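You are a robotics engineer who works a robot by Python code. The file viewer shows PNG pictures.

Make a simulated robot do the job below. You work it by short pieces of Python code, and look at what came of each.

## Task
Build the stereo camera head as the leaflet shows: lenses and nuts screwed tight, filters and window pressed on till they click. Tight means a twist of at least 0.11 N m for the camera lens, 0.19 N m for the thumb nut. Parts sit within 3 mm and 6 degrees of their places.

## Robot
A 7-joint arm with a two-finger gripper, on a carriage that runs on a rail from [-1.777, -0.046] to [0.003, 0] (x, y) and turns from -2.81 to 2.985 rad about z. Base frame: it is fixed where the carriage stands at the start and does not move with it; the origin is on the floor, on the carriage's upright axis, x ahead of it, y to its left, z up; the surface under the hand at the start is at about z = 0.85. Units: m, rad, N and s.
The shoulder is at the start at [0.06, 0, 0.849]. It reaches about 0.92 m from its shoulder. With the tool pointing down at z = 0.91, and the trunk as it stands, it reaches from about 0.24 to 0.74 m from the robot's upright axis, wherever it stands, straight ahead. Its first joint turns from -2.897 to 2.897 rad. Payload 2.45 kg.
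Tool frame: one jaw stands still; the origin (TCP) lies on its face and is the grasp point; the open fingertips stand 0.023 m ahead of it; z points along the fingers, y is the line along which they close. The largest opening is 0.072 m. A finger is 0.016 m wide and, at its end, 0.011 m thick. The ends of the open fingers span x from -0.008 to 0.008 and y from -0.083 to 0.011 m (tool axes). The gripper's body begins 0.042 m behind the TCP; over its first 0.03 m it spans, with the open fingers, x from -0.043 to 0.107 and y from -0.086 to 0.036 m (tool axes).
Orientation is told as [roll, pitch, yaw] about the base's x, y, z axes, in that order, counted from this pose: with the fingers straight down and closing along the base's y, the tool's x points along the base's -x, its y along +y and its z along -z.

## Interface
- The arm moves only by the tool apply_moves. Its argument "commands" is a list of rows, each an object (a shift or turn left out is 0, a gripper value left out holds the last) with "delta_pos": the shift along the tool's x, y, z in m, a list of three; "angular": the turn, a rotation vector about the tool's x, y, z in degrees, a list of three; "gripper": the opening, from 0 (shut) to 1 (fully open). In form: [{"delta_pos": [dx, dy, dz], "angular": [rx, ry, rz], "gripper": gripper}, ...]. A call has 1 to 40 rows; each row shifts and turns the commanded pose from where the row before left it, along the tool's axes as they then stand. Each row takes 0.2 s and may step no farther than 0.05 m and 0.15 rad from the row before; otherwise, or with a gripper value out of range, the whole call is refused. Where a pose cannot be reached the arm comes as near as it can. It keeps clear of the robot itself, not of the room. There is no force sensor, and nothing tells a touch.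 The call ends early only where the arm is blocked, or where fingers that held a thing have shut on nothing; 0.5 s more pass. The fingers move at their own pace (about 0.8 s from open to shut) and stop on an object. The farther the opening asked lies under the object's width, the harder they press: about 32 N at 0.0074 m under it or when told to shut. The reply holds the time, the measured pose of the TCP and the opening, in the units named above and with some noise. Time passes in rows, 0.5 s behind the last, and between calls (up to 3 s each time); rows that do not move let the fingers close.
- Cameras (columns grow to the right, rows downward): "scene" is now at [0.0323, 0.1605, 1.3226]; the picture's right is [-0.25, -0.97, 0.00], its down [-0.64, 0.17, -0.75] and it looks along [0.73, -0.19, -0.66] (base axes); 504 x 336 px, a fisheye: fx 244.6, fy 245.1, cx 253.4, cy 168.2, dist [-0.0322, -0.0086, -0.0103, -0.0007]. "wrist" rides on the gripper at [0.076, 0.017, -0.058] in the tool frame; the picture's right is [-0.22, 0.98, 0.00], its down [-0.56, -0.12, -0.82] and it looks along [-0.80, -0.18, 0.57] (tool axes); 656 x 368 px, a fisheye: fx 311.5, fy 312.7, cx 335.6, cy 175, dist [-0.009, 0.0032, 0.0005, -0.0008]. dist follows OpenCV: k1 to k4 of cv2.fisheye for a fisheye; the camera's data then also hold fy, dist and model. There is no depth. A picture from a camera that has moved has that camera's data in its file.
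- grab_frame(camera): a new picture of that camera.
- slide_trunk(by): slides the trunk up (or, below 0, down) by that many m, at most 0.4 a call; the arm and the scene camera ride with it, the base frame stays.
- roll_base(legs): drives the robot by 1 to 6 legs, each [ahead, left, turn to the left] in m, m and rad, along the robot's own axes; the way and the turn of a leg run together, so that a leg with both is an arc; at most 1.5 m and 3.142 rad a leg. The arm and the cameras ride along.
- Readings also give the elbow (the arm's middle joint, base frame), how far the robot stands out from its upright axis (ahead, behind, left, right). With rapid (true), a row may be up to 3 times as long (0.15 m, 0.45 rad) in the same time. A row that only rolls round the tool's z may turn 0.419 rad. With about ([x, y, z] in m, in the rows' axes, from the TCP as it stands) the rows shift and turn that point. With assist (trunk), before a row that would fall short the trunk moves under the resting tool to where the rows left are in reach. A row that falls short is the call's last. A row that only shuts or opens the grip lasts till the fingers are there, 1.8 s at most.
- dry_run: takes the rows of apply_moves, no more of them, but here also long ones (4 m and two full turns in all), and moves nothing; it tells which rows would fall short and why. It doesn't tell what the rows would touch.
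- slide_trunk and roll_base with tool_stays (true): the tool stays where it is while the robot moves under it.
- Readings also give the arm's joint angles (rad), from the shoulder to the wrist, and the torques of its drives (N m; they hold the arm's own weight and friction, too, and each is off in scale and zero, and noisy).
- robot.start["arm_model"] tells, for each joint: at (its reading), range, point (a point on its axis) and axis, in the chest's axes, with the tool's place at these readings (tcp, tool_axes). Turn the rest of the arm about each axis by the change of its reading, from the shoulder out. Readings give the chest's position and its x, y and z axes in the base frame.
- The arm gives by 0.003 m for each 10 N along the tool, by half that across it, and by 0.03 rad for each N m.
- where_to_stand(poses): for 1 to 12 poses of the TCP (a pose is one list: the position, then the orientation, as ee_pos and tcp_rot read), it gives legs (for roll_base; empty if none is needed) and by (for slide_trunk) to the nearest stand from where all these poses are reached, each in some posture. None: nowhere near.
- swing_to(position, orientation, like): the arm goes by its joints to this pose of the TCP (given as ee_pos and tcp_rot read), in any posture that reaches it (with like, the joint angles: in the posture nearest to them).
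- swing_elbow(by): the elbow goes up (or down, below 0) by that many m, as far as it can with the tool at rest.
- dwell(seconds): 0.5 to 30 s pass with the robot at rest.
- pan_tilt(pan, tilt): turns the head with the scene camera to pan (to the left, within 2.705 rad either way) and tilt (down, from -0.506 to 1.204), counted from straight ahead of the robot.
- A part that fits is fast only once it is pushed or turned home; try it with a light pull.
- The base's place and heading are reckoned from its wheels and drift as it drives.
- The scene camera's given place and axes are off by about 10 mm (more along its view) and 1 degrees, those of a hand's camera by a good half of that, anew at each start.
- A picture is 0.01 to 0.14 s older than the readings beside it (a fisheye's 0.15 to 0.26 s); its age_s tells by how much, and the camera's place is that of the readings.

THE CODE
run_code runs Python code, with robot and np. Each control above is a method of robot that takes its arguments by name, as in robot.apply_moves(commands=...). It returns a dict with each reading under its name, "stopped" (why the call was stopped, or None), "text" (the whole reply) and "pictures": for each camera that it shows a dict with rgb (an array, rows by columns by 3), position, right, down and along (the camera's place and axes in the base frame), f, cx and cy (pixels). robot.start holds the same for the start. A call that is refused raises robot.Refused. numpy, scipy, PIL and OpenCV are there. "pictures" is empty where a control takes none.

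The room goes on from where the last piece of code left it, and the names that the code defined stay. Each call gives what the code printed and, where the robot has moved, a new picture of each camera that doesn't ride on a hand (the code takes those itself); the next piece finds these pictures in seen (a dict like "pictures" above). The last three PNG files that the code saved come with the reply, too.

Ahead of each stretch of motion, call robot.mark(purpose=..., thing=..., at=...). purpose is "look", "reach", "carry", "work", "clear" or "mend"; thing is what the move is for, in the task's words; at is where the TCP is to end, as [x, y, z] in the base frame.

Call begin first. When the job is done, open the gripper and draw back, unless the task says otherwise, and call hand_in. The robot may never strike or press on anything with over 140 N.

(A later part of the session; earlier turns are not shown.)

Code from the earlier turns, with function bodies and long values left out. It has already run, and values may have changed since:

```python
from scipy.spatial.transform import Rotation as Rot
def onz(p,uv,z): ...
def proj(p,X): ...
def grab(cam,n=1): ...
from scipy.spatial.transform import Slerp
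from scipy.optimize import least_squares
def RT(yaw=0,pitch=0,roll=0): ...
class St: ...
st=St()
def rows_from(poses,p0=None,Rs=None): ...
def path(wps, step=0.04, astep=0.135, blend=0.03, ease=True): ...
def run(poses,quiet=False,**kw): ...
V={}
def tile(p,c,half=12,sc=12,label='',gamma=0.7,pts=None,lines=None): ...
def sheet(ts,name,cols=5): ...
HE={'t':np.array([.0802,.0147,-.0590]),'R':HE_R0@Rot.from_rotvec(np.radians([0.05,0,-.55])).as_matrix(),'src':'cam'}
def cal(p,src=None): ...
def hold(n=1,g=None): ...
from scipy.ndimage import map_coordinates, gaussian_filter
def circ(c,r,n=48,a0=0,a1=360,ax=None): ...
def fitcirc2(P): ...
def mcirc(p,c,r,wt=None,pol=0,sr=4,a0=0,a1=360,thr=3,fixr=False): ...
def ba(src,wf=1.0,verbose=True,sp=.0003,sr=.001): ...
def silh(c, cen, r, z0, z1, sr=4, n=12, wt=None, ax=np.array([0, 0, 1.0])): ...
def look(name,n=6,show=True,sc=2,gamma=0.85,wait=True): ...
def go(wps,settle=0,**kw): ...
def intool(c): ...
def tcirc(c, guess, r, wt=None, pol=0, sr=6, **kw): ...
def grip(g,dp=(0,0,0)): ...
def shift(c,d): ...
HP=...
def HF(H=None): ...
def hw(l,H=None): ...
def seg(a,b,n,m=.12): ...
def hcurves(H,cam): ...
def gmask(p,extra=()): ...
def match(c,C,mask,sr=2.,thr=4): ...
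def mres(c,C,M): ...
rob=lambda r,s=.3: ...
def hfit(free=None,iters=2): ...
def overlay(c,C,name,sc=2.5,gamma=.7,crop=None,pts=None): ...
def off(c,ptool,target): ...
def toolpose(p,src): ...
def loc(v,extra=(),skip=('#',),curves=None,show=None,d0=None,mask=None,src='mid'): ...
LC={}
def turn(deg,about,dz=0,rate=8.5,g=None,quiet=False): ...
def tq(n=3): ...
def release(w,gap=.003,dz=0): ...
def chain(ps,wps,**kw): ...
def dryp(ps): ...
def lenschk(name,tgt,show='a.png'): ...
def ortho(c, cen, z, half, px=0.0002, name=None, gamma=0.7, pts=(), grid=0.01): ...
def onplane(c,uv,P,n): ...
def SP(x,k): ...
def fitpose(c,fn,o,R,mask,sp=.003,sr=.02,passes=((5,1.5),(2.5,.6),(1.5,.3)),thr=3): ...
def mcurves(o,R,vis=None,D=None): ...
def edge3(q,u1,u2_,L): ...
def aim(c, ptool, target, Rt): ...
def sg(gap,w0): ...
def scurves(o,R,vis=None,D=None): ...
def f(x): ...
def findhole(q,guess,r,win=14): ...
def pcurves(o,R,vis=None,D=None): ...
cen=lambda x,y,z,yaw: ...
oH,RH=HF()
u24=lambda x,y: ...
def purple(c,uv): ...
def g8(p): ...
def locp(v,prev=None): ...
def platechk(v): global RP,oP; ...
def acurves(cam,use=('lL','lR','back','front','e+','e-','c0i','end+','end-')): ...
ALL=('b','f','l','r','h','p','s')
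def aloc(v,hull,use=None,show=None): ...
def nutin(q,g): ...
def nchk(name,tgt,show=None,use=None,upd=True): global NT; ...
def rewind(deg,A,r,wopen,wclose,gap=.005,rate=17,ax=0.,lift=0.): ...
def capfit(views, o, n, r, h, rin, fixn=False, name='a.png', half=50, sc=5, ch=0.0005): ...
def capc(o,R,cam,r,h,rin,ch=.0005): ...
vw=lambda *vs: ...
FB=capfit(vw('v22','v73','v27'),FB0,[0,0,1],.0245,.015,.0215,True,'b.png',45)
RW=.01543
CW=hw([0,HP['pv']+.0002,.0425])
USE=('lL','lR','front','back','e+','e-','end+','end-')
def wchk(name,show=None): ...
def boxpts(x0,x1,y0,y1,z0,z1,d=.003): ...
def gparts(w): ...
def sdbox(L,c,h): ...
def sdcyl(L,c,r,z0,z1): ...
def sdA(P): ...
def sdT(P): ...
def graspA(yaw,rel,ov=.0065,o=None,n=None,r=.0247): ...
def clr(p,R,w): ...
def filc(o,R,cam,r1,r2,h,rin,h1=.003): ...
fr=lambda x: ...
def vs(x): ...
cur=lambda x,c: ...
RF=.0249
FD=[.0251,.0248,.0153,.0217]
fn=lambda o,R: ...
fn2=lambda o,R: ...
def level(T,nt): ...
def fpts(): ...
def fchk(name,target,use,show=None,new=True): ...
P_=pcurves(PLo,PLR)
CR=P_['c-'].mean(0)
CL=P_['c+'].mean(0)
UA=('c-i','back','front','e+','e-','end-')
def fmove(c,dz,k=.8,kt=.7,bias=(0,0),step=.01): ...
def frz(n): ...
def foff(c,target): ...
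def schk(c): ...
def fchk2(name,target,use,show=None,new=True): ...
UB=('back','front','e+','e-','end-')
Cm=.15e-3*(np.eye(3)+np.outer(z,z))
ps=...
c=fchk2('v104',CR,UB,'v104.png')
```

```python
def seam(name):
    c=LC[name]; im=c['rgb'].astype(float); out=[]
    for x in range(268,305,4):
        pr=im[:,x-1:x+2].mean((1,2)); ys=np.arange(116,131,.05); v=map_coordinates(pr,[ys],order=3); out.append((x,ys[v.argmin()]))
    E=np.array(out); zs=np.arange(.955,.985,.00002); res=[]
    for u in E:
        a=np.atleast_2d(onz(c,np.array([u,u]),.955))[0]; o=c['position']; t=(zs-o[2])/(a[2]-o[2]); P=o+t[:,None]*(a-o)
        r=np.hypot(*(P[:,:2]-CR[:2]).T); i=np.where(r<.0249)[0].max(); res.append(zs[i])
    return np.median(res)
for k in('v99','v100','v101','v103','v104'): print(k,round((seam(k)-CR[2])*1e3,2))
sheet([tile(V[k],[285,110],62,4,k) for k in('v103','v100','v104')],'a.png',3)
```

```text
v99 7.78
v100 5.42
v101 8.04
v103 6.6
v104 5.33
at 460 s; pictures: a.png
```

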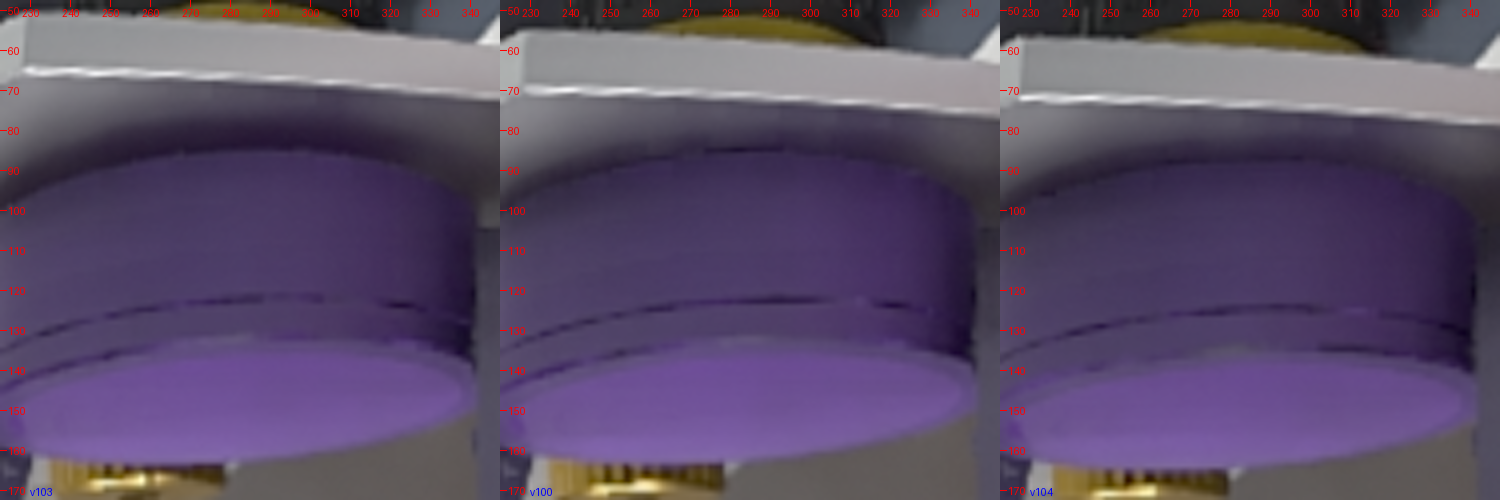

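```python
st.ft=st.ft+st.fR[:,2]*.0008
rv=Rot.from_matrix(c['T']@st.R.T).as_rotvec()-np.radians([.05,.2,.2]); print(np.degrees(rv))
Rn=Rot.from_rotvec(rv*.8).as_matrix()@st.R
NE=np.array([.1,-1.95,-.35])*1e-3; st.pn=c['e']-NE
go([(st.pn+Cm@np.array([0,0,4.5]),Rn,None)],step=.004,ease=False)
c=fchk2('v105',CR,UB,None); print('seam',(seam('v105')-CR[2])*1e3)
```

```text
[ 0.5538 -0.8979 -0.4798]
t 460.9 pos [0.3213 0.2171 0.9812] rpy [ -0.29 -28.07 124.79] w 0.0489 | err mm [-0.6 -0.8 -1.5] deg [-0.09 -0.01  0.05] stop None
   q [-0.168, -0.003, 0.272, 2.049, 0.099, 1.456, -2.367] tau [-1.82, -14.57, 1.05, -12.83, 1.35, 0.61, 0.02]
v105 ee-cmd [-0.6 -0.7 -1.5] cam-cmd [-0.8 -0.1 -0.6] rot [-0.11  0.02  0.08] w 0.0489 tau [-1.67, -13.75, 1.12, -13.25, 1.29, 0.58, 0.07]
 fit: d [ 0.84  0.22 -1.04] [-0.67  0.14  0.36] n 28 34 med 0.22 sd [0.24 0.2  0.29] [0.56 0.2  1.01]
 loc: corr [ 0.67 -1.29 -0.44] [-0.02  0.02  0.01] n 45 73 med 0.23 sd [0.06 0.18 0.08] | true-cmd [-0.03 -1.71 -1.5 ]
 in tool [ -1.93 -24.18  12.63] [-0.4721 -0.004  -0.8815]  bottom-target [ 0.42 -1.38 -6.36] tilt [-0.02  0.1 ]
 bottom-target [ 0.05 -0.09 -6.87] tilt [-0.57 -0.45]
seam 5.202434262043476
at 461 s; pictures: scene
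```

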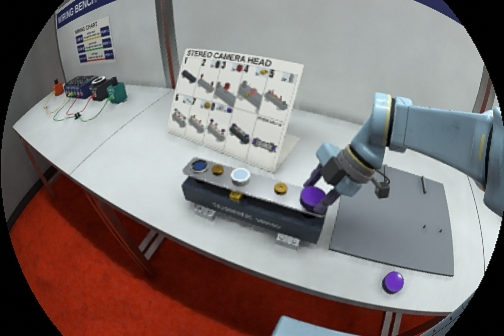

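```python
go([(st.pn+Cm@np.array([0,0,6.5]),None,None)],step=.004,ease=False)
c=fchk2('v106',CR,UB,None); print('seam',(seam('v106')-CR[2])*1e3, 'force',np.linalg.solve(Cm,c['e']-st.p-NE))
```

```text
t 461.7 pos [0.3213 0.2172 0.9812] rpy [ -0.17 -28.07 124.79] w 0.0489 | err mm [-0.7 -0.6 -2. ] deg [-0.15  0.07  0.1 ] stop None
   q [-0.169, -0.003, 0.272, 2.049, 0.098, 1.454, -2.367] tau [-1.57, -16.31, 1.02, -14.58, 1.59, 0.79, 0.02]
v106 ee-cmd [-0.7 -0.6 -2. ] cam-cmd [-0.9 -0.  -1.2] rot [-0.12  0.02  0.08] w 0.0489 tau [-1.7, -14.76, 1.47, -14.26, 1.4, 0.8, 0.12]
 fit: d [ 0.67  0.11 -0.83] [-0.7   0.02  0.37] n 29 34 med 0.17 sd [0.28 0.24 0.33] [0.56 0.22 1.01]
 loc: corr [ 0.66 -1.28 -0.41] [-0.    0.01  0.01] n 43 74 med 0.26 sd [0.06 0.18 0.07] | true-cmd [-0.11 -1.61 -2.02]
 in tool [ -2.1  -24.29  12.83] [-0.4704 -0.0046 -0.8824]  bottom-target [ 0.35 -1.09 -6.44] tilt [0.07 0.02]
 bottom-target [ 0.05 -0.09 -6.85] tilt [-0.58 -0.45]
seam 5.222434262043496 force [ 0.1374  0.1776 -6.2464]
at 462 s; pictures: scene
```

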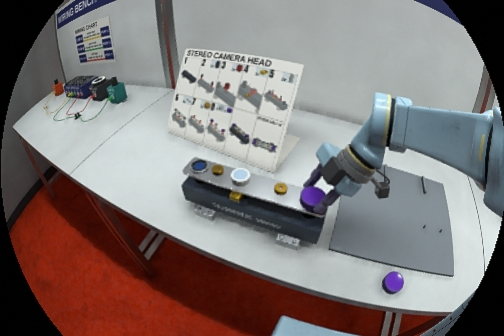

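```python
fb=FB[0]; L=[]
for k,v in V.items():
    try:
        cc=cal(k,'mid'); u=proj(cc,fb)[0]; d=np.linalg.norm(cc['position']-fb)
        if 20<u[0]<636 and 10<u[1]<300 and d<0.36: L.append((round(float(d),3),k,u.round(0)))
    except Exception as e: pass
L.sort(key=lambda t:t[0]); print(L[:12])
ts=[]
G=np.array([[x,y,.858] for x in(.29,.30,.31) for y in np.arange(-.04,.061,.01)])
for d,k,u in L[:5]:
    cc=cal(k,'mid'); ts.append(tile(cc,u,70,3.5,k,pts=proj(cc,np.r_[G,circ(fb,.025,24)])))
S3=grab('scene',8); ts.append(tile(S3,proj(S3,fb)[0],24,10,'scene'))
sheet(ts,'a.png',3)
```

```text
[(0.195, 'v74', array([447., 231.])), (0.212, 'v73', array([437., 186.])), (0.281, 'v27', array([111., 103.])), (0.281, 'v28', array([123., 216.])), (0.291, 'v23', array([620.,  87.])), (0.297, 'v22', array([615.,  77.])), (0.315, 'v24', array([563., 153.])), (0.342, 'v62', array([615., 187.])), (0.36, 'v25', array([343., 230.]))]
at 462 s; pictures: a.png
```

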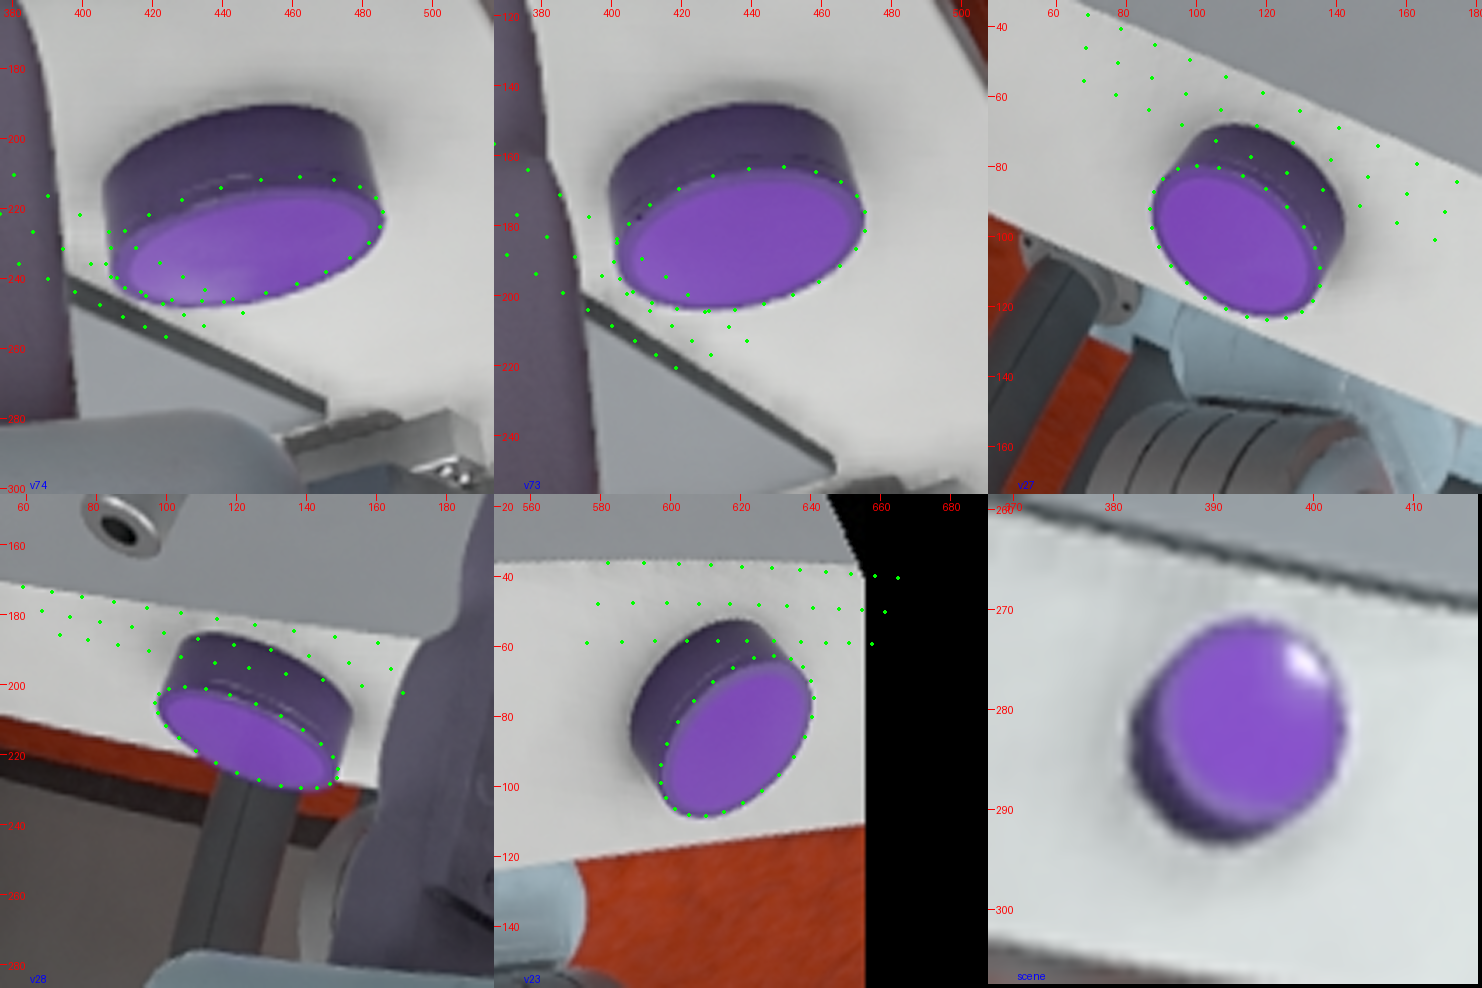

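```python
for yaw in (125,110,90,60,45):
    R_=RT(yaw); pB=np.array([.2672,.0081,.8655+.014])+R_[:,1]*.028; RL=RT(90); pL=CL+[0,0,.0085+.014]+RL[:,1]*.0245
    chk=[(st.p+[0,0,.035],st.R,None),(pB+[0,0,.06],R_,None),(pB,R_,None),(pB+[0,0,.14],R_,None),(pL+[0,0,.035],RL,None),(pL-[0,0,.01],RL,None)]
    print(yaw,pB,robot.dry_run(commands=rows_from(chk))['text'])
print(clr(pL+RL[:,1]*.003,RL,.058))
```

```text
125 [ 0.2443 -0.008   0.8795] would fall short: row 3 (row 3: joint 4 at its end (1 is at the shoulder); short by 0.016 m and 0.0 rad; another posture of the arm reaches the last pose; with assist the robot looks for a place from which the rows are in reach)
110 [ 0.2409 -0.0015  0.8795] would fall short: row 3 (row 3: joint 4 at its end (1 is at the shoulder); short by 0.019 m and 0.0 rad; another posture of the arm reaches the last pose; with assist the robot looks for a place from which the rows are in reach)
90 [0.2392 0.0081 0.8795] would fall short: row 3 (row 3: joint 4 at its end (1 is at the shoulder); short by 0.021 m and 0.0 rad; another posture of the arm reaches the last pose; with assist the robot looks for a place from which the rows are in reach)
60 [0.243  0.0221 0.8795] would fall short: row 3 (row 3: joint 4 at its end (1 is at the shoulder); short by 0.016 m and 0.0 rad; another posture of the arm reaches the last pose; with assist the robot looks for a place from which the rows are in reach)
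45 [0.2474 0.0279 0.8795] would fall short: row 3 (row 3: joint 4 at its end (1 is at the shoulder); short by 0.011 m and 0.0 rad; another posture of the arm reaches the last pose; with assist the robot looks for a place from which the rows are in reach)
({'ftip': 6.5, 'mtip': 6.5, 'ffin': 23.8, 'mfin': 24.3, 'slim': 58.6, 'box': 82.1, 'full': 55.0}, [111.6, 111.6, 176.6])
at 462 s; pictures: scene
```

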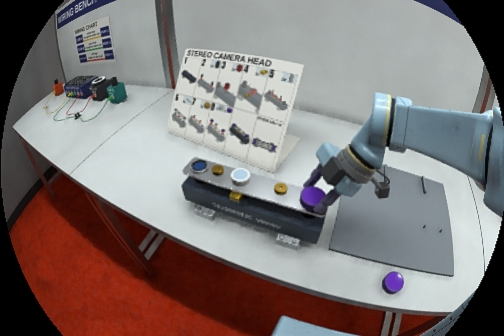

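```python
for yaw in (10,0,-10,-25):
    R_=RT(yaw); pB=np.array([.2672,.0081,.8655+.014])+R_[:,1]*.028; RL=RT(55); pL=CL+[0,0,.0085+.014]+RL[:,1]*.0245
    chk=[(st.p+[0,0,.035],st.R,None),(pB+[0,0,.06],R_,None),(pB-[.003,0,.002],R_,None),(pB+[0,0,.14],R_,None),(pL+[0,0,.035],RL,None),(pL-[0,0,.012],RL,None)]
    print(yaw,pB,robot.dry_run(commands=rows_from(chk))['text'])
print(clr(pL+RL[:,1]*.003,RL,.058))
```

```text
10 [0.2623 0.0357 0.8795] every row is in reach
0 [0.2672 0.0361 0.8795] every row is in reach
-10 [0.2721 0.0357 0.8795] every row is in reach
-25 [0.279  0.0335 0.8795] every row is in reach
({'ftip': 6.5, 'mtip': 6.5, 'ffin': 23.8, 'mfin': 19.2, 'slim': 57.1, 'box': 81.6, 'full': 55.0}, [111.6, 111.6, 176.6])
at 462 s; pictures: scene
```

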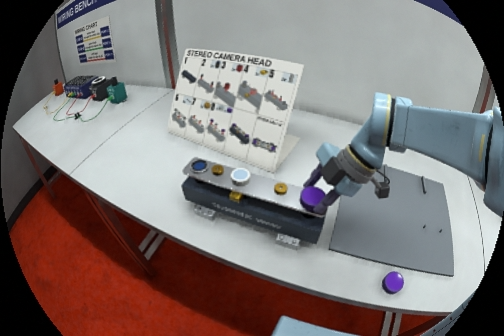

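```python
_sdA=sdA
def sdA(P): return np.minimum(_sdA(P),sdcyl(P,CR,.0252,.955,.971))
y=st.R[:,1]; p0=st.pn.copy()
ps=[(p0,st.R.copy(),None),(p0+y*.002,st.R.copy(),.058/.072),(p0+y*.004,st.R.copy(),None),(p0+y*.004+[0,0,.012],st.R.copy(),None),(p0+y*.004+[.002,-.004,.03],st.R.copy(),None)]
RB=RT(3); pB=np.array([.2672,.0081,.8655+.014])+RB[:,1]*(RF+.0035)
PS=chain(ps,[(np.array([.295,.11,1.008]),Slerp([0,1],Rot.from_matrix([st.R,RB]))(.55).as_matrix(),None),(pB+[0,0,.06],RB,None),(pB+[0,0,.035],RB,None)],step=.04,astep=.142,blend=.04)
print([min(clr(p,R_,.058)[0].values()) for p,R_,g in PS]); dryp(PS)
robot.mark(purpose="clear",thing="filter",at=[float(v) for v in ps[-1][0]])
run(ps); look('v107',show=False); c=loc('v107',[],skip=ALL,curves=acurves(cal('v107','mid')['position'],UB))
overlay(c,filc(CR+[0,0,.0085],np.eye(3),c['position'],*FD),'v107.png',2)
robot.mark(purpose="reach",thing="filter",at=[float(v) for v in pB])
run(PS[len(ps):]); look('v108',show=False); c=cal('v108','mid')
fnB=lambda o,R:filc(o,R,c['position'],*FD)
oB,RBf=fitpose(c,lambda o,R:{k:v for k,v in fnB(o,R).items() if k!='in'},np.array([.2672,.0081,.8655]),np.eye(3),gmask(V['v108']),.002,.002,passes=((4,1.5),(2.5,.6),(1.5,.3)))
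overlay(c,fnB(oB,RBf),'v108.png',2); print(oB)
```

```text
[-1.7, 0.3, 2.3, 2.4, 16.9, 16.1, 16.8, 20.8, 30.3, 42.6, 55.0, 63.8, 71.7, 79.4, 88.9, 99.0, 107.6, 108.9, 112.5, 117.9, 124.4, 130.1, 129.5]
23 every row is in reach
t 463.6 pos [0.3206 0.2095 1.0131] rpy [ -0.29 -28.07 124.79] w 0.0579 | err mm [ 0.2 -2.4  1.6] deg [-0.09 -0.01  0.05] stop None
   q [-0.159, -0.038, 0.257, 1.986, 0.042, 1.576, -2.388] tau [-0.26, -10.77, -0.38, -11.51, 0.57, 0.21, 0.0]
v107 ee-cmd [ 0.1 -2.2  1.1] cam-cmd [-1.8 -0.1  0.3] rot [-0.1  -0.02  0.05] w 0.0579 tau [-0.23, -10.85, -0.02, -11.73, 0.56, 0.3, 0.01]
 loc: corr [ 0.93 -1.78  0.08] [ 0.15 -0.01  0.12] n 97 117 med 0.17 sd [0.07 0.13 0.11] | true-cmd [ 0.04 -2.92  0.81]
t 468.1 pos [0.2659 0.0342 0.915 ] rpy [-0.11  0.17  3.21] w 0.0579 | err mm [ 0.2 -2.3  0.5] deg [-0.12  0.17  0.21] stop None
   q [0.403, -0.328, 0.433, 2.466, -0.154, 1.155, -0.45] tau [-0.07, -1.59, -1.53, -11.15, -0.16, 0.09, 0.11]
v108 ee-cmd [ 0.2 -2.2  0.9] cam-cmd [-0.5 -0.8  0.7] rot [-0.17  0.23  0.22] w 0.0579 tau [-0.25, -0.91, -1.18, -10.55, -0.11, 0.02, 0.09]
 fit: d [-0.12 -0.77 -0.27] [-0.02 -0.02  0.  ] n 52 57 med 0.14 sd [0.08 0.05 0.12] [0.11 0.11 0.11]
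[0.2671 0.0073 0.8652]
at 469 s; pictures: scene, v107.png, v108.png
```

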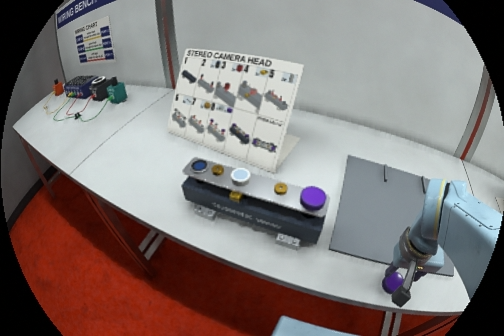

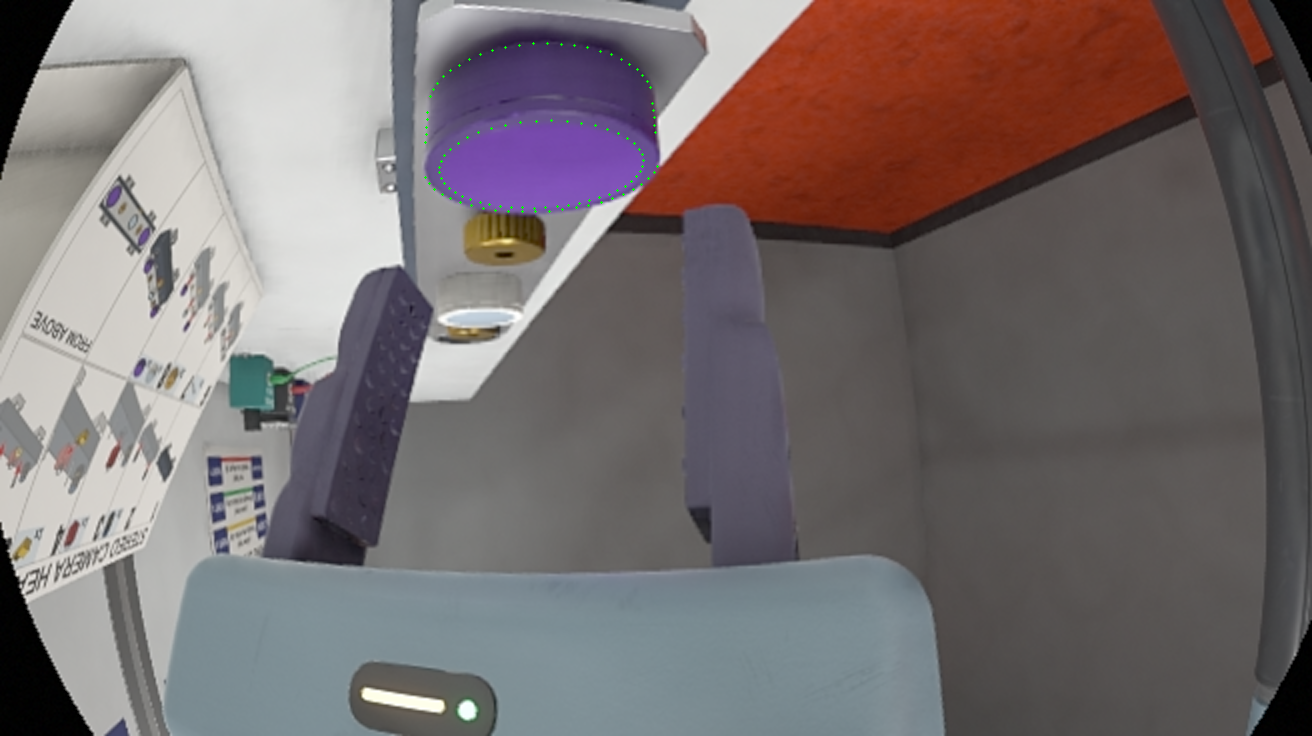

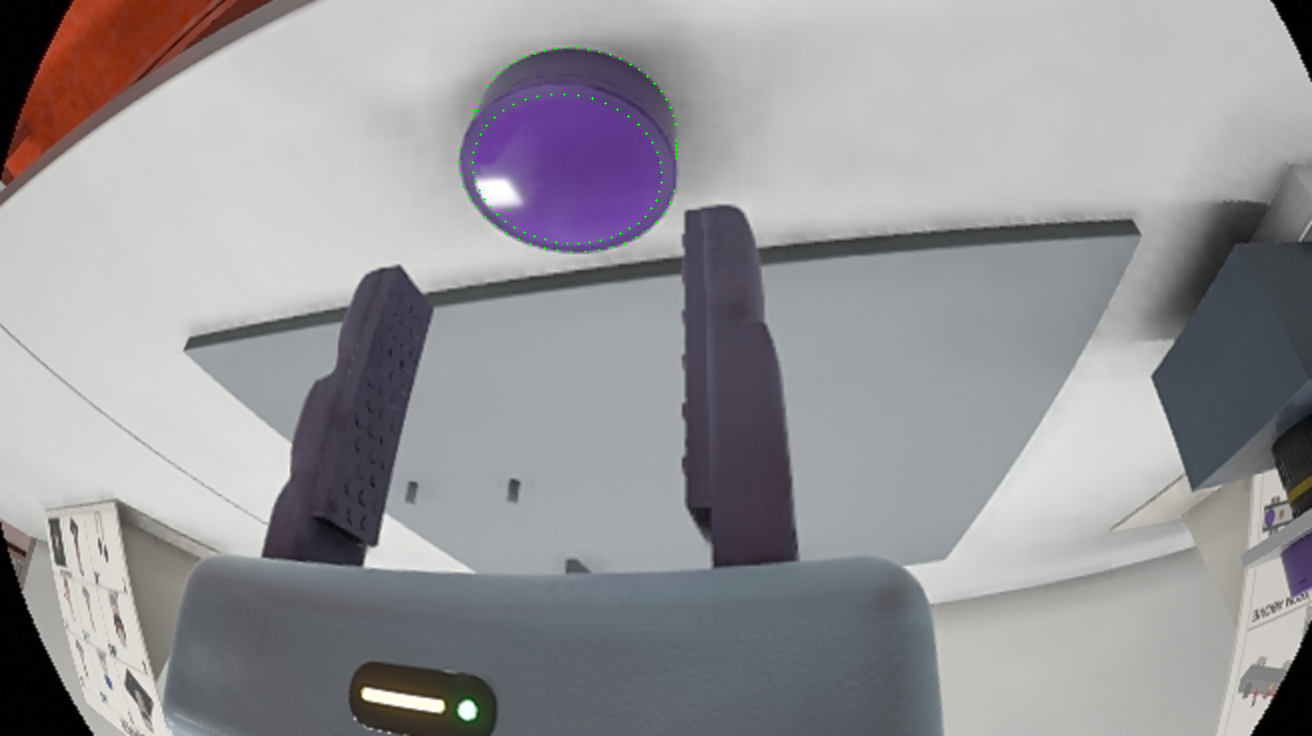

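```python
tgt=oB+[0,0,.0135]+RB[:,1]*(RF+.003); pn,Rn=aim(c,[0,0,0],tgt,RB); print((pn-tgt)*1e3)
go([(pn,Rn,None)],step=.018)
look('v109',show=False); c=cal('v109','mid'); f2=lambda o,R:{k:v for k,v in fnB(o,R).items() if k!='in'}
o,R=fitpose(c,f2,oB,np.eye(3),gmask(V['v109']),.002,.002,passes=((4,1.5),(2.5,.6),(1.5,.3)))
ot=c['T'].T@(o-c['e']); gap=-ot[1]-RF; print('in tool',ot*1e3,'gap',gap)
assert .001<gap<.005 and abs(ot[0])<.0025
grip(0,(0,-(gap-.0004),0))
look('v110',show=False); c=cal('v110','mid')
o,R=fitpose(c,f2,o,np.eye(3),gmask(V['v110']),.002,.004,passes=((4,1.5),(2.5,.6),(1.5,.3))); ot=c['T'].T@(o-c['e']); print('in tool',ot*1e3,c['T'].T@R[:,2])
overlay(c,fnB(o,R),'v110.png',2)
```

```text
[ 0.1452  1.4667 -0.7764]
t 469.8 pos [0.2659 0.0359 0.8784] rpy [ 0.11 -0.23  3.09] w 0.0579 | err mm [ 0.1 -0.8  0.4] deg [-0.04  0.01  0.31] stop None
   q [0.41, -0.26, 0.471, 2.553, -0.093, 0.963, -0.372] tau [-0.29, -2.65, -1.11, -9.75, -0.03, 0.03, 0.07]
v109 ee-cmd [ 0.1 -0.8  0.6] cam-cmd [0.7 0.7 1. ] rot [-0.08  0.02  0.29] w 0.0579 tau [-0.46, -2.32, -1.1, -10.46, -0.11, 0.07, 0.08]
 fit: d [-0.21  1.83  1.3 ] [-0.05 -0.03 -0.  ] n 33 45 med 0.2 sd [0.09 0.06 0.12] [0.11 0.11 0.11]
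in tool [  0.8495 -27.4744  12.2074] gap 0.002574403088593351
t 471.5 pos [0.2654 0.0329 0.878 ] rpy [ 0.06 -0.34  2.69] w 0.0486 | err mm [-0.5 -1.6  0.1] deg [-0.1  -0.11 -0.09] stop None
   q [0.412, -0.264, 0.466, 2.555, -0.093, 0.963, -0.374] tau [-0.08, -1.43, -1.26, -10.23, -0.09, 0.03, 0.14]
v110 ee-cmd [-0.5 -1.6  0.1] cam-cmd [ 0.2 -0.2  0. ] rot [-0.14 -0.04 -0.12] w 0.0486 tau [-0.34, -2.08, -0.74, -10.18, -0.11, 0.03, 0.1]
 fit: d [-0.28  0.41 -0.75] [-0.08  0.01  0.  ] n 29 38 med 0.14 sd [0.11 0.08 0.16] [0.19 0.19 0.23]
in tool [  0.3337 -24.0592  12.1878] [-0.0049  0.0018 -1.    ]
at 472 s; pictures: scene, v110.png
```

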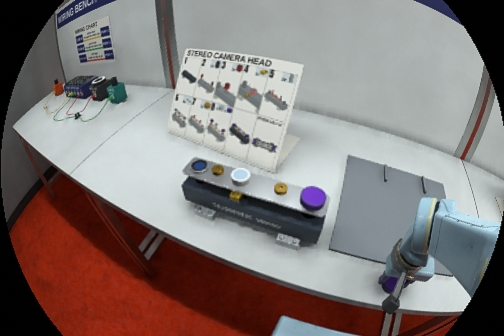

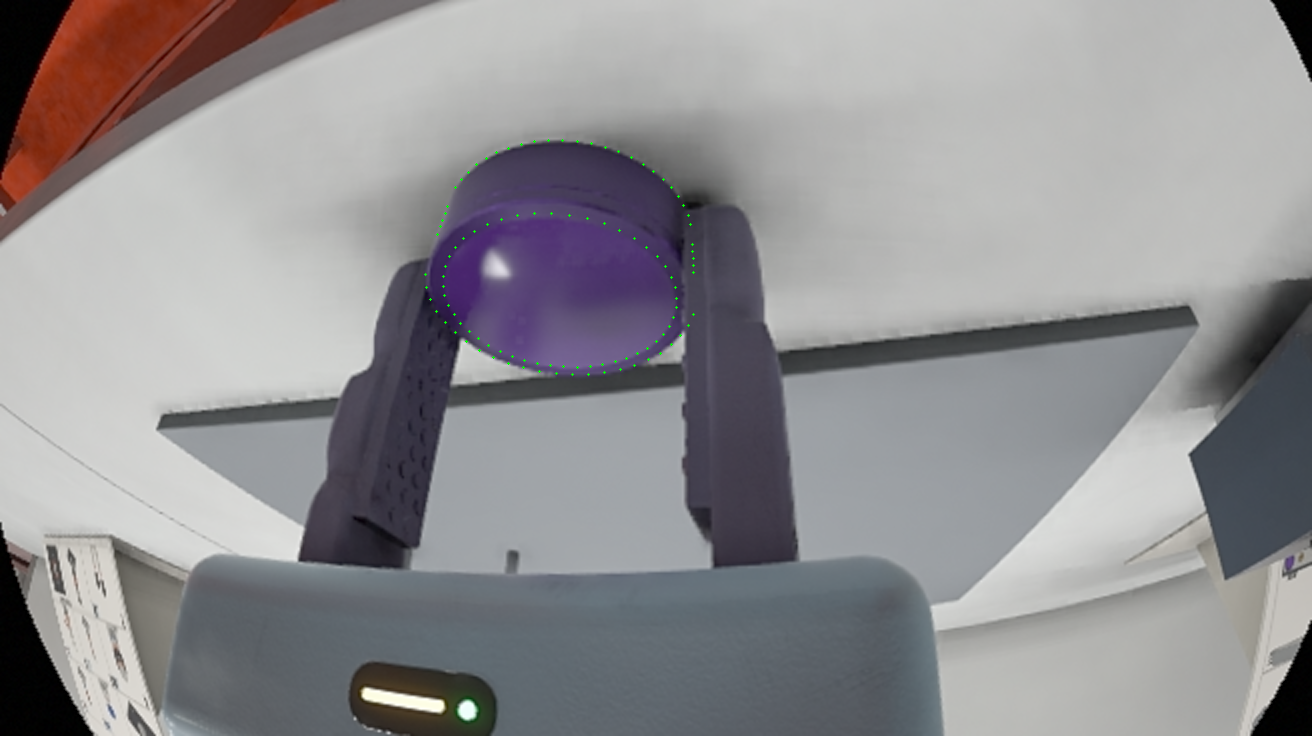

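```python
st.ft=HE['t']+(ot-HE['t'])*1.004; st.fR=frz([-.002,.001,-1.]); print(st.ft)
RL=RT(55); hov=CL+[0,0,.0153+.014]-RL@st.ft
sl=Slerp([0,1],Rot.from_matrix([st.R,RL]))
wps=[(st.p+[0,0,.05],None,None),(np.array([.285,.15,1.022]),sl(.3).as_matrix(),None),(np.r_[hov[:2],1.024],RL,None),(hov,None,None)]
PS=path(wps,step=.04,blend=.035)
cl=[(min(clr(p,R_,.049)[0].values()),float(round(sdA(p+fpts()@R_.T).min()*1e3,1))) for p,R_,g in PS]; print(cl)
t=robot.dry_run(commands=rows_from(PS))['text']; print(t)
assert min(min(a) for a in cl)>11 and 'every row' in t
robot.mark(purpose="carry",thing="filter",at=[float(v) for v in hov-[0,0,.02]])
run(PS)
UL=('c+i','front','e+','e-','end+')
c=fchk2('v111',CL,UL,'v111.png')
```

```text
[ 0.     -0.0242  0.0125]
[(131.5, 169.1), (121.0, 157.0), (100.5, 129.3), (85.6, 101.0), (67.3, 73.6), (51.1, 50.5), (35.8, 26.6), (29.2, 23.8), (28.7, 24.0), (30.4, 25.6), (30.6, 23.8), (28.8, 24.0), (29.1, 24.3), (30.6, 25.8), (28.1, 20.2), (19.1, 10.7)]
every row is in reach
Traceback (most recent call last):
  File "code153", line 9, in <module>
    assert min(min(a) for a in cl)>11 and 'every row' in t
           ^^^^^^^^^^^^^^^^^^^^^^^^^^^^^^^^^^^^^^^^^^^^^^^
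AssertionError
at 472 s; pictures: scene
```

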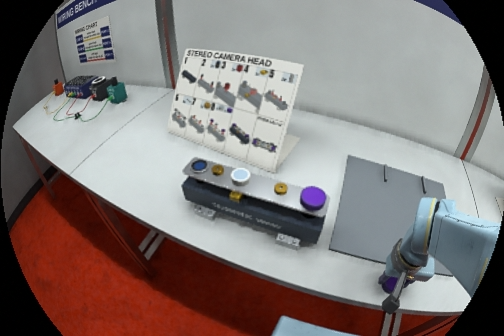

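```python
robot.mark(purpose="carry",thing="filter",at=[float(v) for v in hov-[0,0,.02]])
run(PS)
UL=('c+i','front','e+','e-','end+')
c=fchk2('v111',CL,UL,'v111.png')
```

```text
t 475.7 pos [0.3112 0.5008 1.0056] rpy [ 0.46  0.   55.06] w 0.0486 | err mm [ 1.  -1.1  1.7] deg [0.26 0.38 0.06] stop None
   q [-0.627, 0.651, 0.932, 1.164, -1.105, 1.881, -0.106] tau [0.02, -29.87, 5.54, -9.88, -0.08, 0.1, 0.16]
v111 ee-cmd [ 0.8 -1.2  1.8] cam-cmd [-0.1  0.1  1.8] rot [0.19 0.32 0.03] w 0.0486 tau [-0.27, -29.9, 5.19, -10.7, -0.13, 0.07, 0.09]
 fit: d [0.25 0.04 0.03] [ 0.54 -0.18 -0.  ] n 36 40 med 0.1 sd [0.1  0.11 0.16] [0.26 0.29 1.15]
 loc: corr [ 1.04  3.01 -2.12] [0.   0.01 0.01] n 19 24 med 0.15 sd [0.14 0.16 0.2 ] | true-cmd [ 1.4   2.45 -0.33]
 in tool [  0.27 -24.18  12.5 ] [ 0.0011  0.0105 -0.9999]  bottom-target [ 1.21  2.3  13.48] tilt [-0.21  0.1 ]
 bottom-target [ 1.25  2.53 13.51] tilt [ 0.34 -0.07]
at 476 s; pictures: scene, v111.png
```

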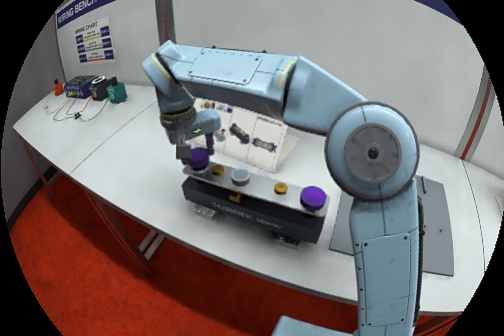

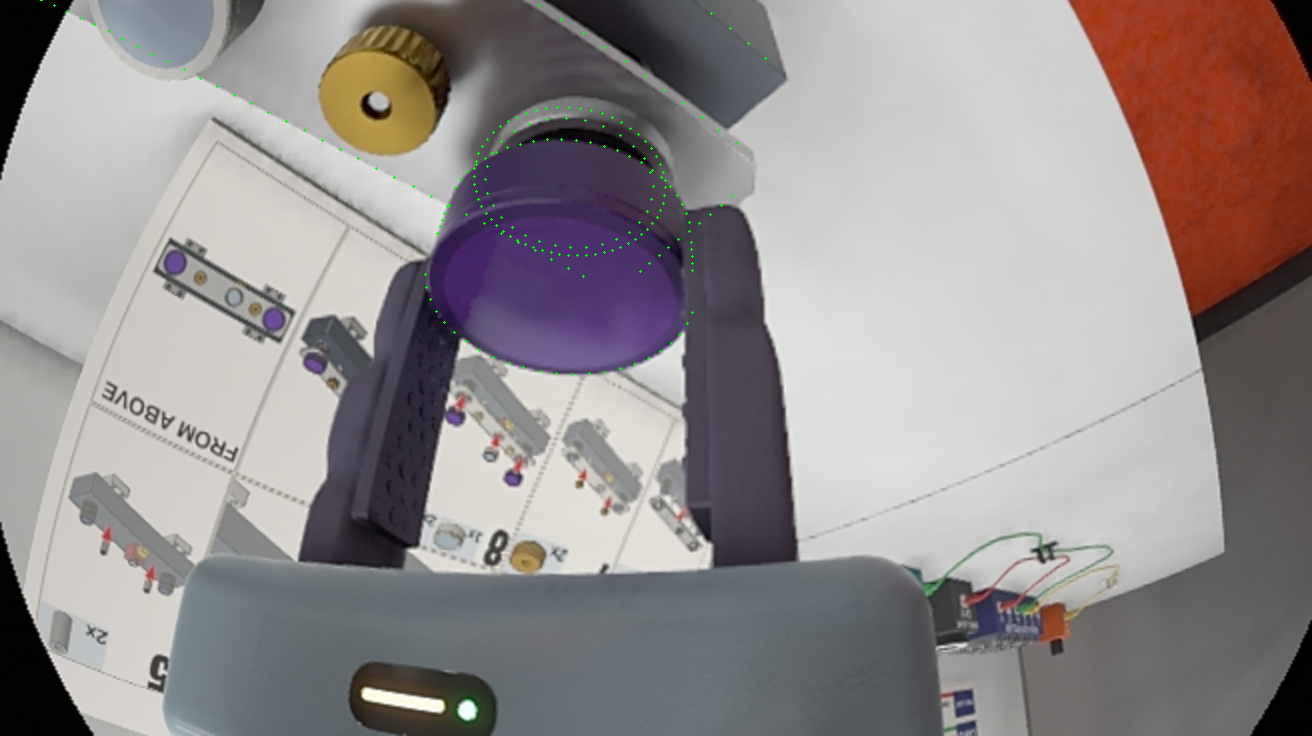

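```python
c93=aloc('v93',[],USE); c92=LC['v92']
vs_=[(c93,gmask(V['v93'])),(c92,gmask(V['v92']))]
x=np.r_[hw([0,HP['s1'],.0495]),.0128]
def nutc(x,cam):
    a=np.degrees(np.arctan2(*(cam-x[:3])[1::-1])); return {'n':circ(x[:3],x[3],30,a+100,a+260),'n2':circ(x[:3],x[3],20,a-60,a+60)}
for sr,s_ in((4,1.5),(2,.6),(1.5,.3)):
    Ms=[match(cc,nutc(x,cc['position']),m,sr) for cc,m in vs_]
    s=least_squares(lambda x:np.concatenate([rob(mres(cc,nutc(x,cc['position']),M),s_) for (cc,m),M in zip(vs_,Ms)]),x,x_scale=1e-3); x=s.x
print('nut local',(x[:3]-oH)@RH,x[3],np.median(np.abs(s.fun))); NL=x.copy()
def dens(X,n=4): t=np.linspace(0,len(X)-1,len(X)*n); return np.stack([np.interp(t,np.arange(len(X)),X[:,k]) for k in range(3)],1)
cam=cal('v111','mid')['position']; H=hcurves(HP,cam)
st.extra={'Xn':nutc(NL,cam)['n'],'Xn2':nutc(NL,cam)['n2'],'Xe+':dens(P_['e+'])[dens(P_['e+'])[:,1]>.412],'Xe-':dens(P_['e-']),'Xend':dens(P_['end+']),'Xf':dens(H['front']),'Xl':np.array([hw([u,HP['b'],0]) for u in np.linspace(-.035,-.016,8)]),'Xw':circ(CW+[0,0,.0087],RW,40)}
UL=('c+i',)+tuple(st.extra)
c=fchk2('v111',CL,UL,None,new=False)
C=dict(st.extra); C['i']=P_['c+i']; C['b']=circ(CL-[0,0,.0075],.021,60); overlay(c,C,'a.png',4,crop=(40,0,400,200))
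```

```text
loc: corr [-0.02 -1.03 -0.13] [-0.06 -0.06  0.14] n 114 166 med 0.28 sd [0.08 0.14 0.08] | true-cmd [-1.55 -0.1   0.64]
nut local [-0.0003  0.0779  0.0488] 0.012133324296408178 0.45620621441451725
 fit: d [0.25 0.04 0.03] [ 0.54 -0.18 -0.  ] n 36 40 med 0.1 sd [0.1  0.11 0.16] [0.26 0.29 1.15]
 loc: corr [-0.56 -0.36 -0.51] [ 0.05 -0.02  0.05] n 131 168 med 0.16 sd [0.05 0.06 0.09] | true-cmd [-0.2  -0.92  1.28]
 in tool [  0.27 -24.18  12.5 ] [ 0.0011  0.0105 -0.9999]  bottom-target [-0.37 -1.03 15.09] tilt [-0.23  0.05]
 bottom-target [-0.33 -0.81 15.12] tilt [ 0.32 -0.11]
at 476 s; pictures: a.png
```

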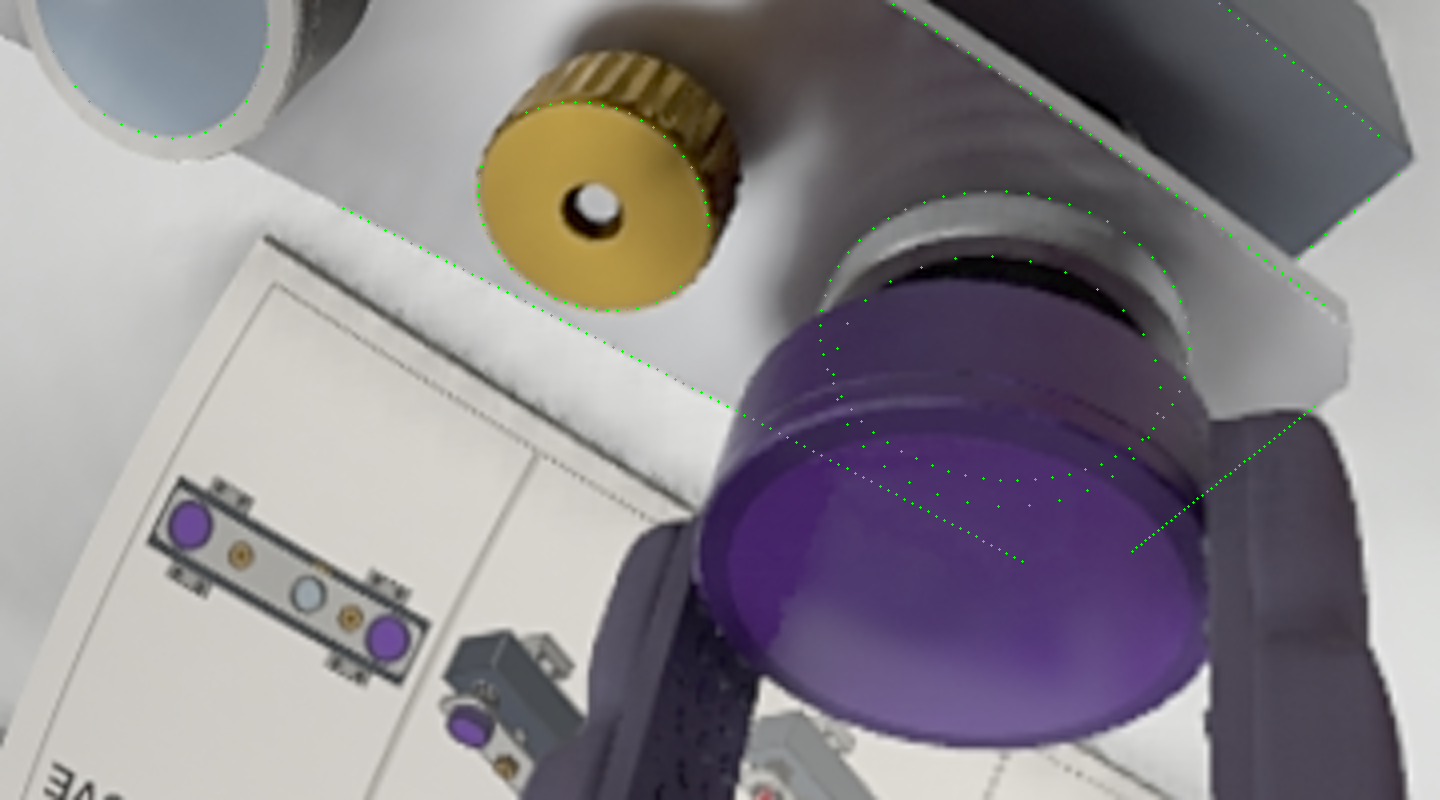

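```python
st.ft=np.array([.15,-24.22,12.55])*1e-3; st.fR=frz([0,.005,-1.]); foff(c,CL)
fmove(c,-.0128,kt=0,step=.0065)
UL2=tuple(k for k in st.extra if k!='Xw')
c=fchk2('v112',CL,UL2,'v112.png')
```

```text
bottom-target [-0.34 -0.93 15.04] tilt [ 0.07 -0.08]
t 477.0 pos [0.3106 0.5026 0.9919] rpy [ 0.4   0.06 54.95] w 0.0486 | err mm [ 0.2 -0.   0.8] deg [ 0.18  0.36 -0.05] stop None
   q [-0.606, 0.67, 0.967, 1.199, -1.114, 1.845, -0.065] tau [-0.4, -29.25, 5.73, -10.88, -0.14, 0.0, 0.05]
v112 ee-cmd [0.4 0.1 0.7] cam-cmd [0.5 0.1 0.7] rot [0.12 0.31 0.04] w 0.0486 tau [-0.36, -29.31, 5.54, -10.52, -0.13, 0.06, 0.12]
 fit: d [ 0.17  0.18 -0.28] [0.45 0.55 0.  ] n 33 36 med 0.12 sd [0.1  0.11 0.17] [0.27 0.3  1.15]
 loc: corr [-0.01 -0.67 -0.22] [ 0.08 -0.03 -0.03] n 124 150 med 0.17 sd [0.05 0.05 0.08] | true-cmd [ 0.43 -0.58  0.47]
 in tool [  0.32 -24.04  12.27] [-0.0095  0.0129 -0.9999]  bottom-target [ 0.33 -0.11  1.74] tilt [-0.01  0.67]
 bottom-target [0.56 0.11 1.45] tilt [ 0.05 -0.03]
at 477 s; pictures: scene, v112.png
```

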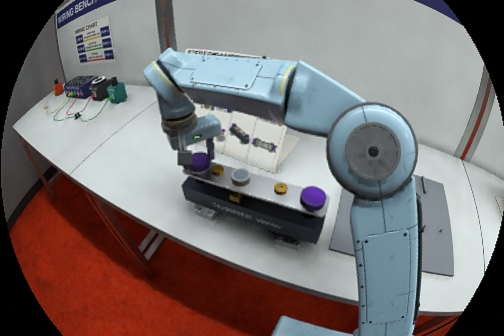

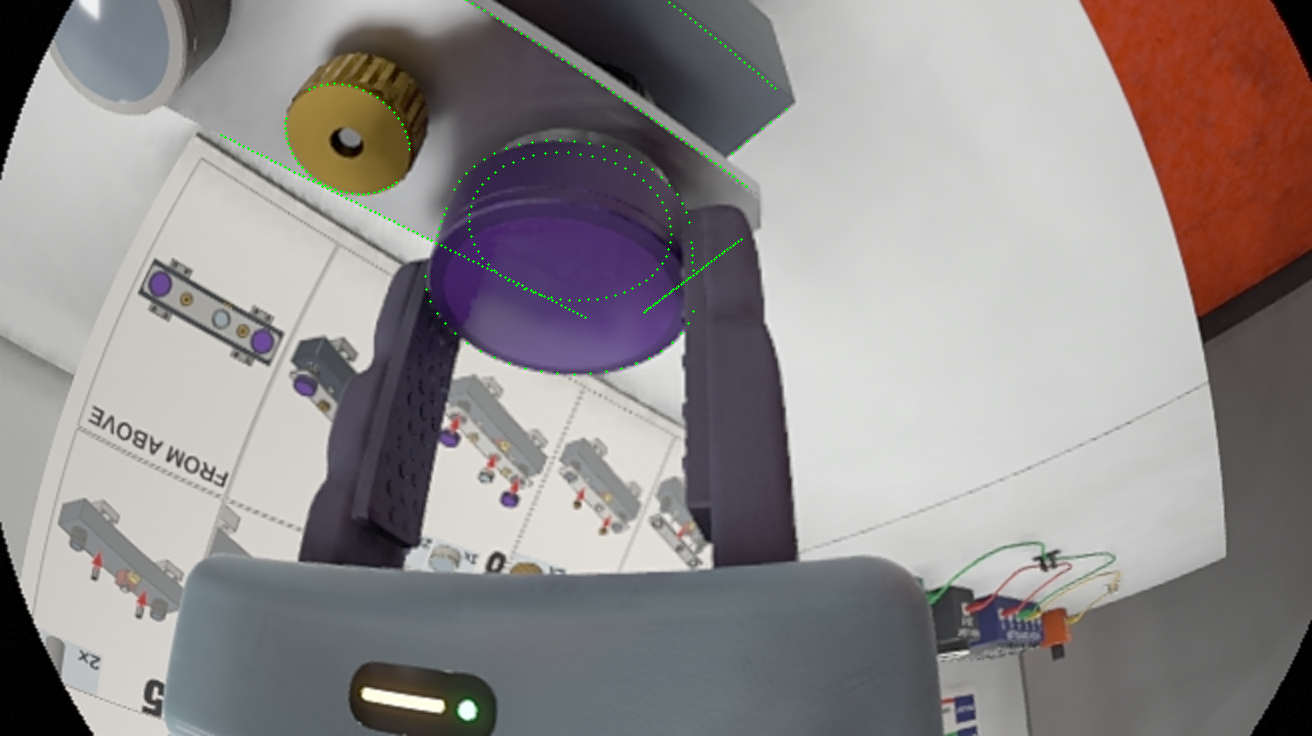

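```python
robot.mark(purpose="work",thing="filter",at=[float(v) for v in c['e']-[0,0,.0083]])
go([(st.p+[-.0004,-.0001,-.0058],None,None)],step=.003,ease=False)
c=fchk2('v113',CL,UL2,None); NE=c['e']-st.p; NR=Rot.from_matrix(c['T']@st.R.T).as_rotvec(); print('neutral',NE*1e3,np.degrees(NR))
assert st.d[2]<-.0033
z=st.R[:,2]; Cm=.15e-3*(np.eye(3)+np.outer(z,z)); st.p0=st.p+[0,0,-.0067-st.d[2]]
go([(st.p0+Cm@np.array([0,0,-32.]),None,None)],step=.003,ease=False)
c=fchk2('v114',CL,UL2,'v114.png'); print('force',np.linalg.solve(Cm,c['e']-st.p-NE))
```

```text
t 478.1 pos [0.3107 0.5005 0.9876] rpy [ 0.4  -0.23 55.23] w 0.0486 | err mm [ 0.7 -2.   2.3] deg [0.42 0.2  0.23] stop None
   q [-0.595, 0.668, 0.972, 1.223, -1.105, 1.817, -0.047] tau [0.86, -29.14, 5.48, -9.42, 0.05, 0.37, 0.22]
v113 ee-cmd [ 0.7 -2.   2.3] cam-cmd [ 0.2 -0.2  1.1] rot [0.41 0.19 0.19] w 0.0486 tau [0.49, -29.28, 5.1, -9.85, -0.07, 0.5, 0.18]
 fit: d [ 0.13  0.21 -0.1 ] [0.54 0.15 0.  ] n 29 37 med 0.2 sd [0.12 0.11 0.2 ] [0.27 0.34 1.15]
 loc: corr [-0.48 -0.43 -0.39] [0.02 0.01 0.  ] n 124 146 med 0.19 sd [0.05 0.05 0.07] | true-cmd [-0.07 -1.53  1.31]
 in tool [  0.28 -24.01  12.45] [-0.0025  0.0145 -0.9999]  bottom-target [-0.41 -0.86 -3.43] tilt [-0.4   0.16]
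 bottom-target [-0.26 -0.76 -3.54] tilt [-0.03 -0.27]
neutral [-0.0712 -1.527   1.3092] [0.4322 0.2033 0.194 ]
t 479.8 pos [0.3098 0.5018 0.9817] rpy [-0.4  -0.86 55.46] w 0.0486 | err mm [-0.2 -0.7  9.2] deg [ 0.48 -0.82  0.46] stop None
   q [-0.6, 0.667, 0.967, 1.237, -1.112, 1.798, -0.033] tau [-2.43, -14.16, 2.12, 0.57, 1.43, 1.55, 0.34]
v114 ee-cmd [-0.2 -0.8  9.1] cam-cmd [ 0.9 -0.1 10.5] rot [ 0.21 -1.07  0.63] w 0.0486 tau [-2.3, -14.82, 2.66, 0.18, 1.52, 1.56, 0.31]
 fit: d [-0.18  0.   -0.39] [-0.67  0.37  0.  ] n 28 38 med 0.19 sd [0.12 0.12 0.2 ] [0.27 0.35 1.15]
 loc: corr [-0.86 -0.56  0.21] [ 0.05 -0.01 -0.03] n 102 126 med 0.18 sd [0.05 0.06 0.07] | true-cmd [-0.55 -1.01 10.01]
 in tool [ -0.03 -24.22  12.16] [-0.0065 -0.0067 -1.    ]  bottom-target [-0.13 -0.03 -6.72] tilt [-0.56 -0.17]
 bottom-target [-0.02 -0.19 -7.11] tilt [-1.32 -0.1 ]
force [-3.1846  3.4457 28.9861]
at 480 s; pictures: scene, v114.png
```

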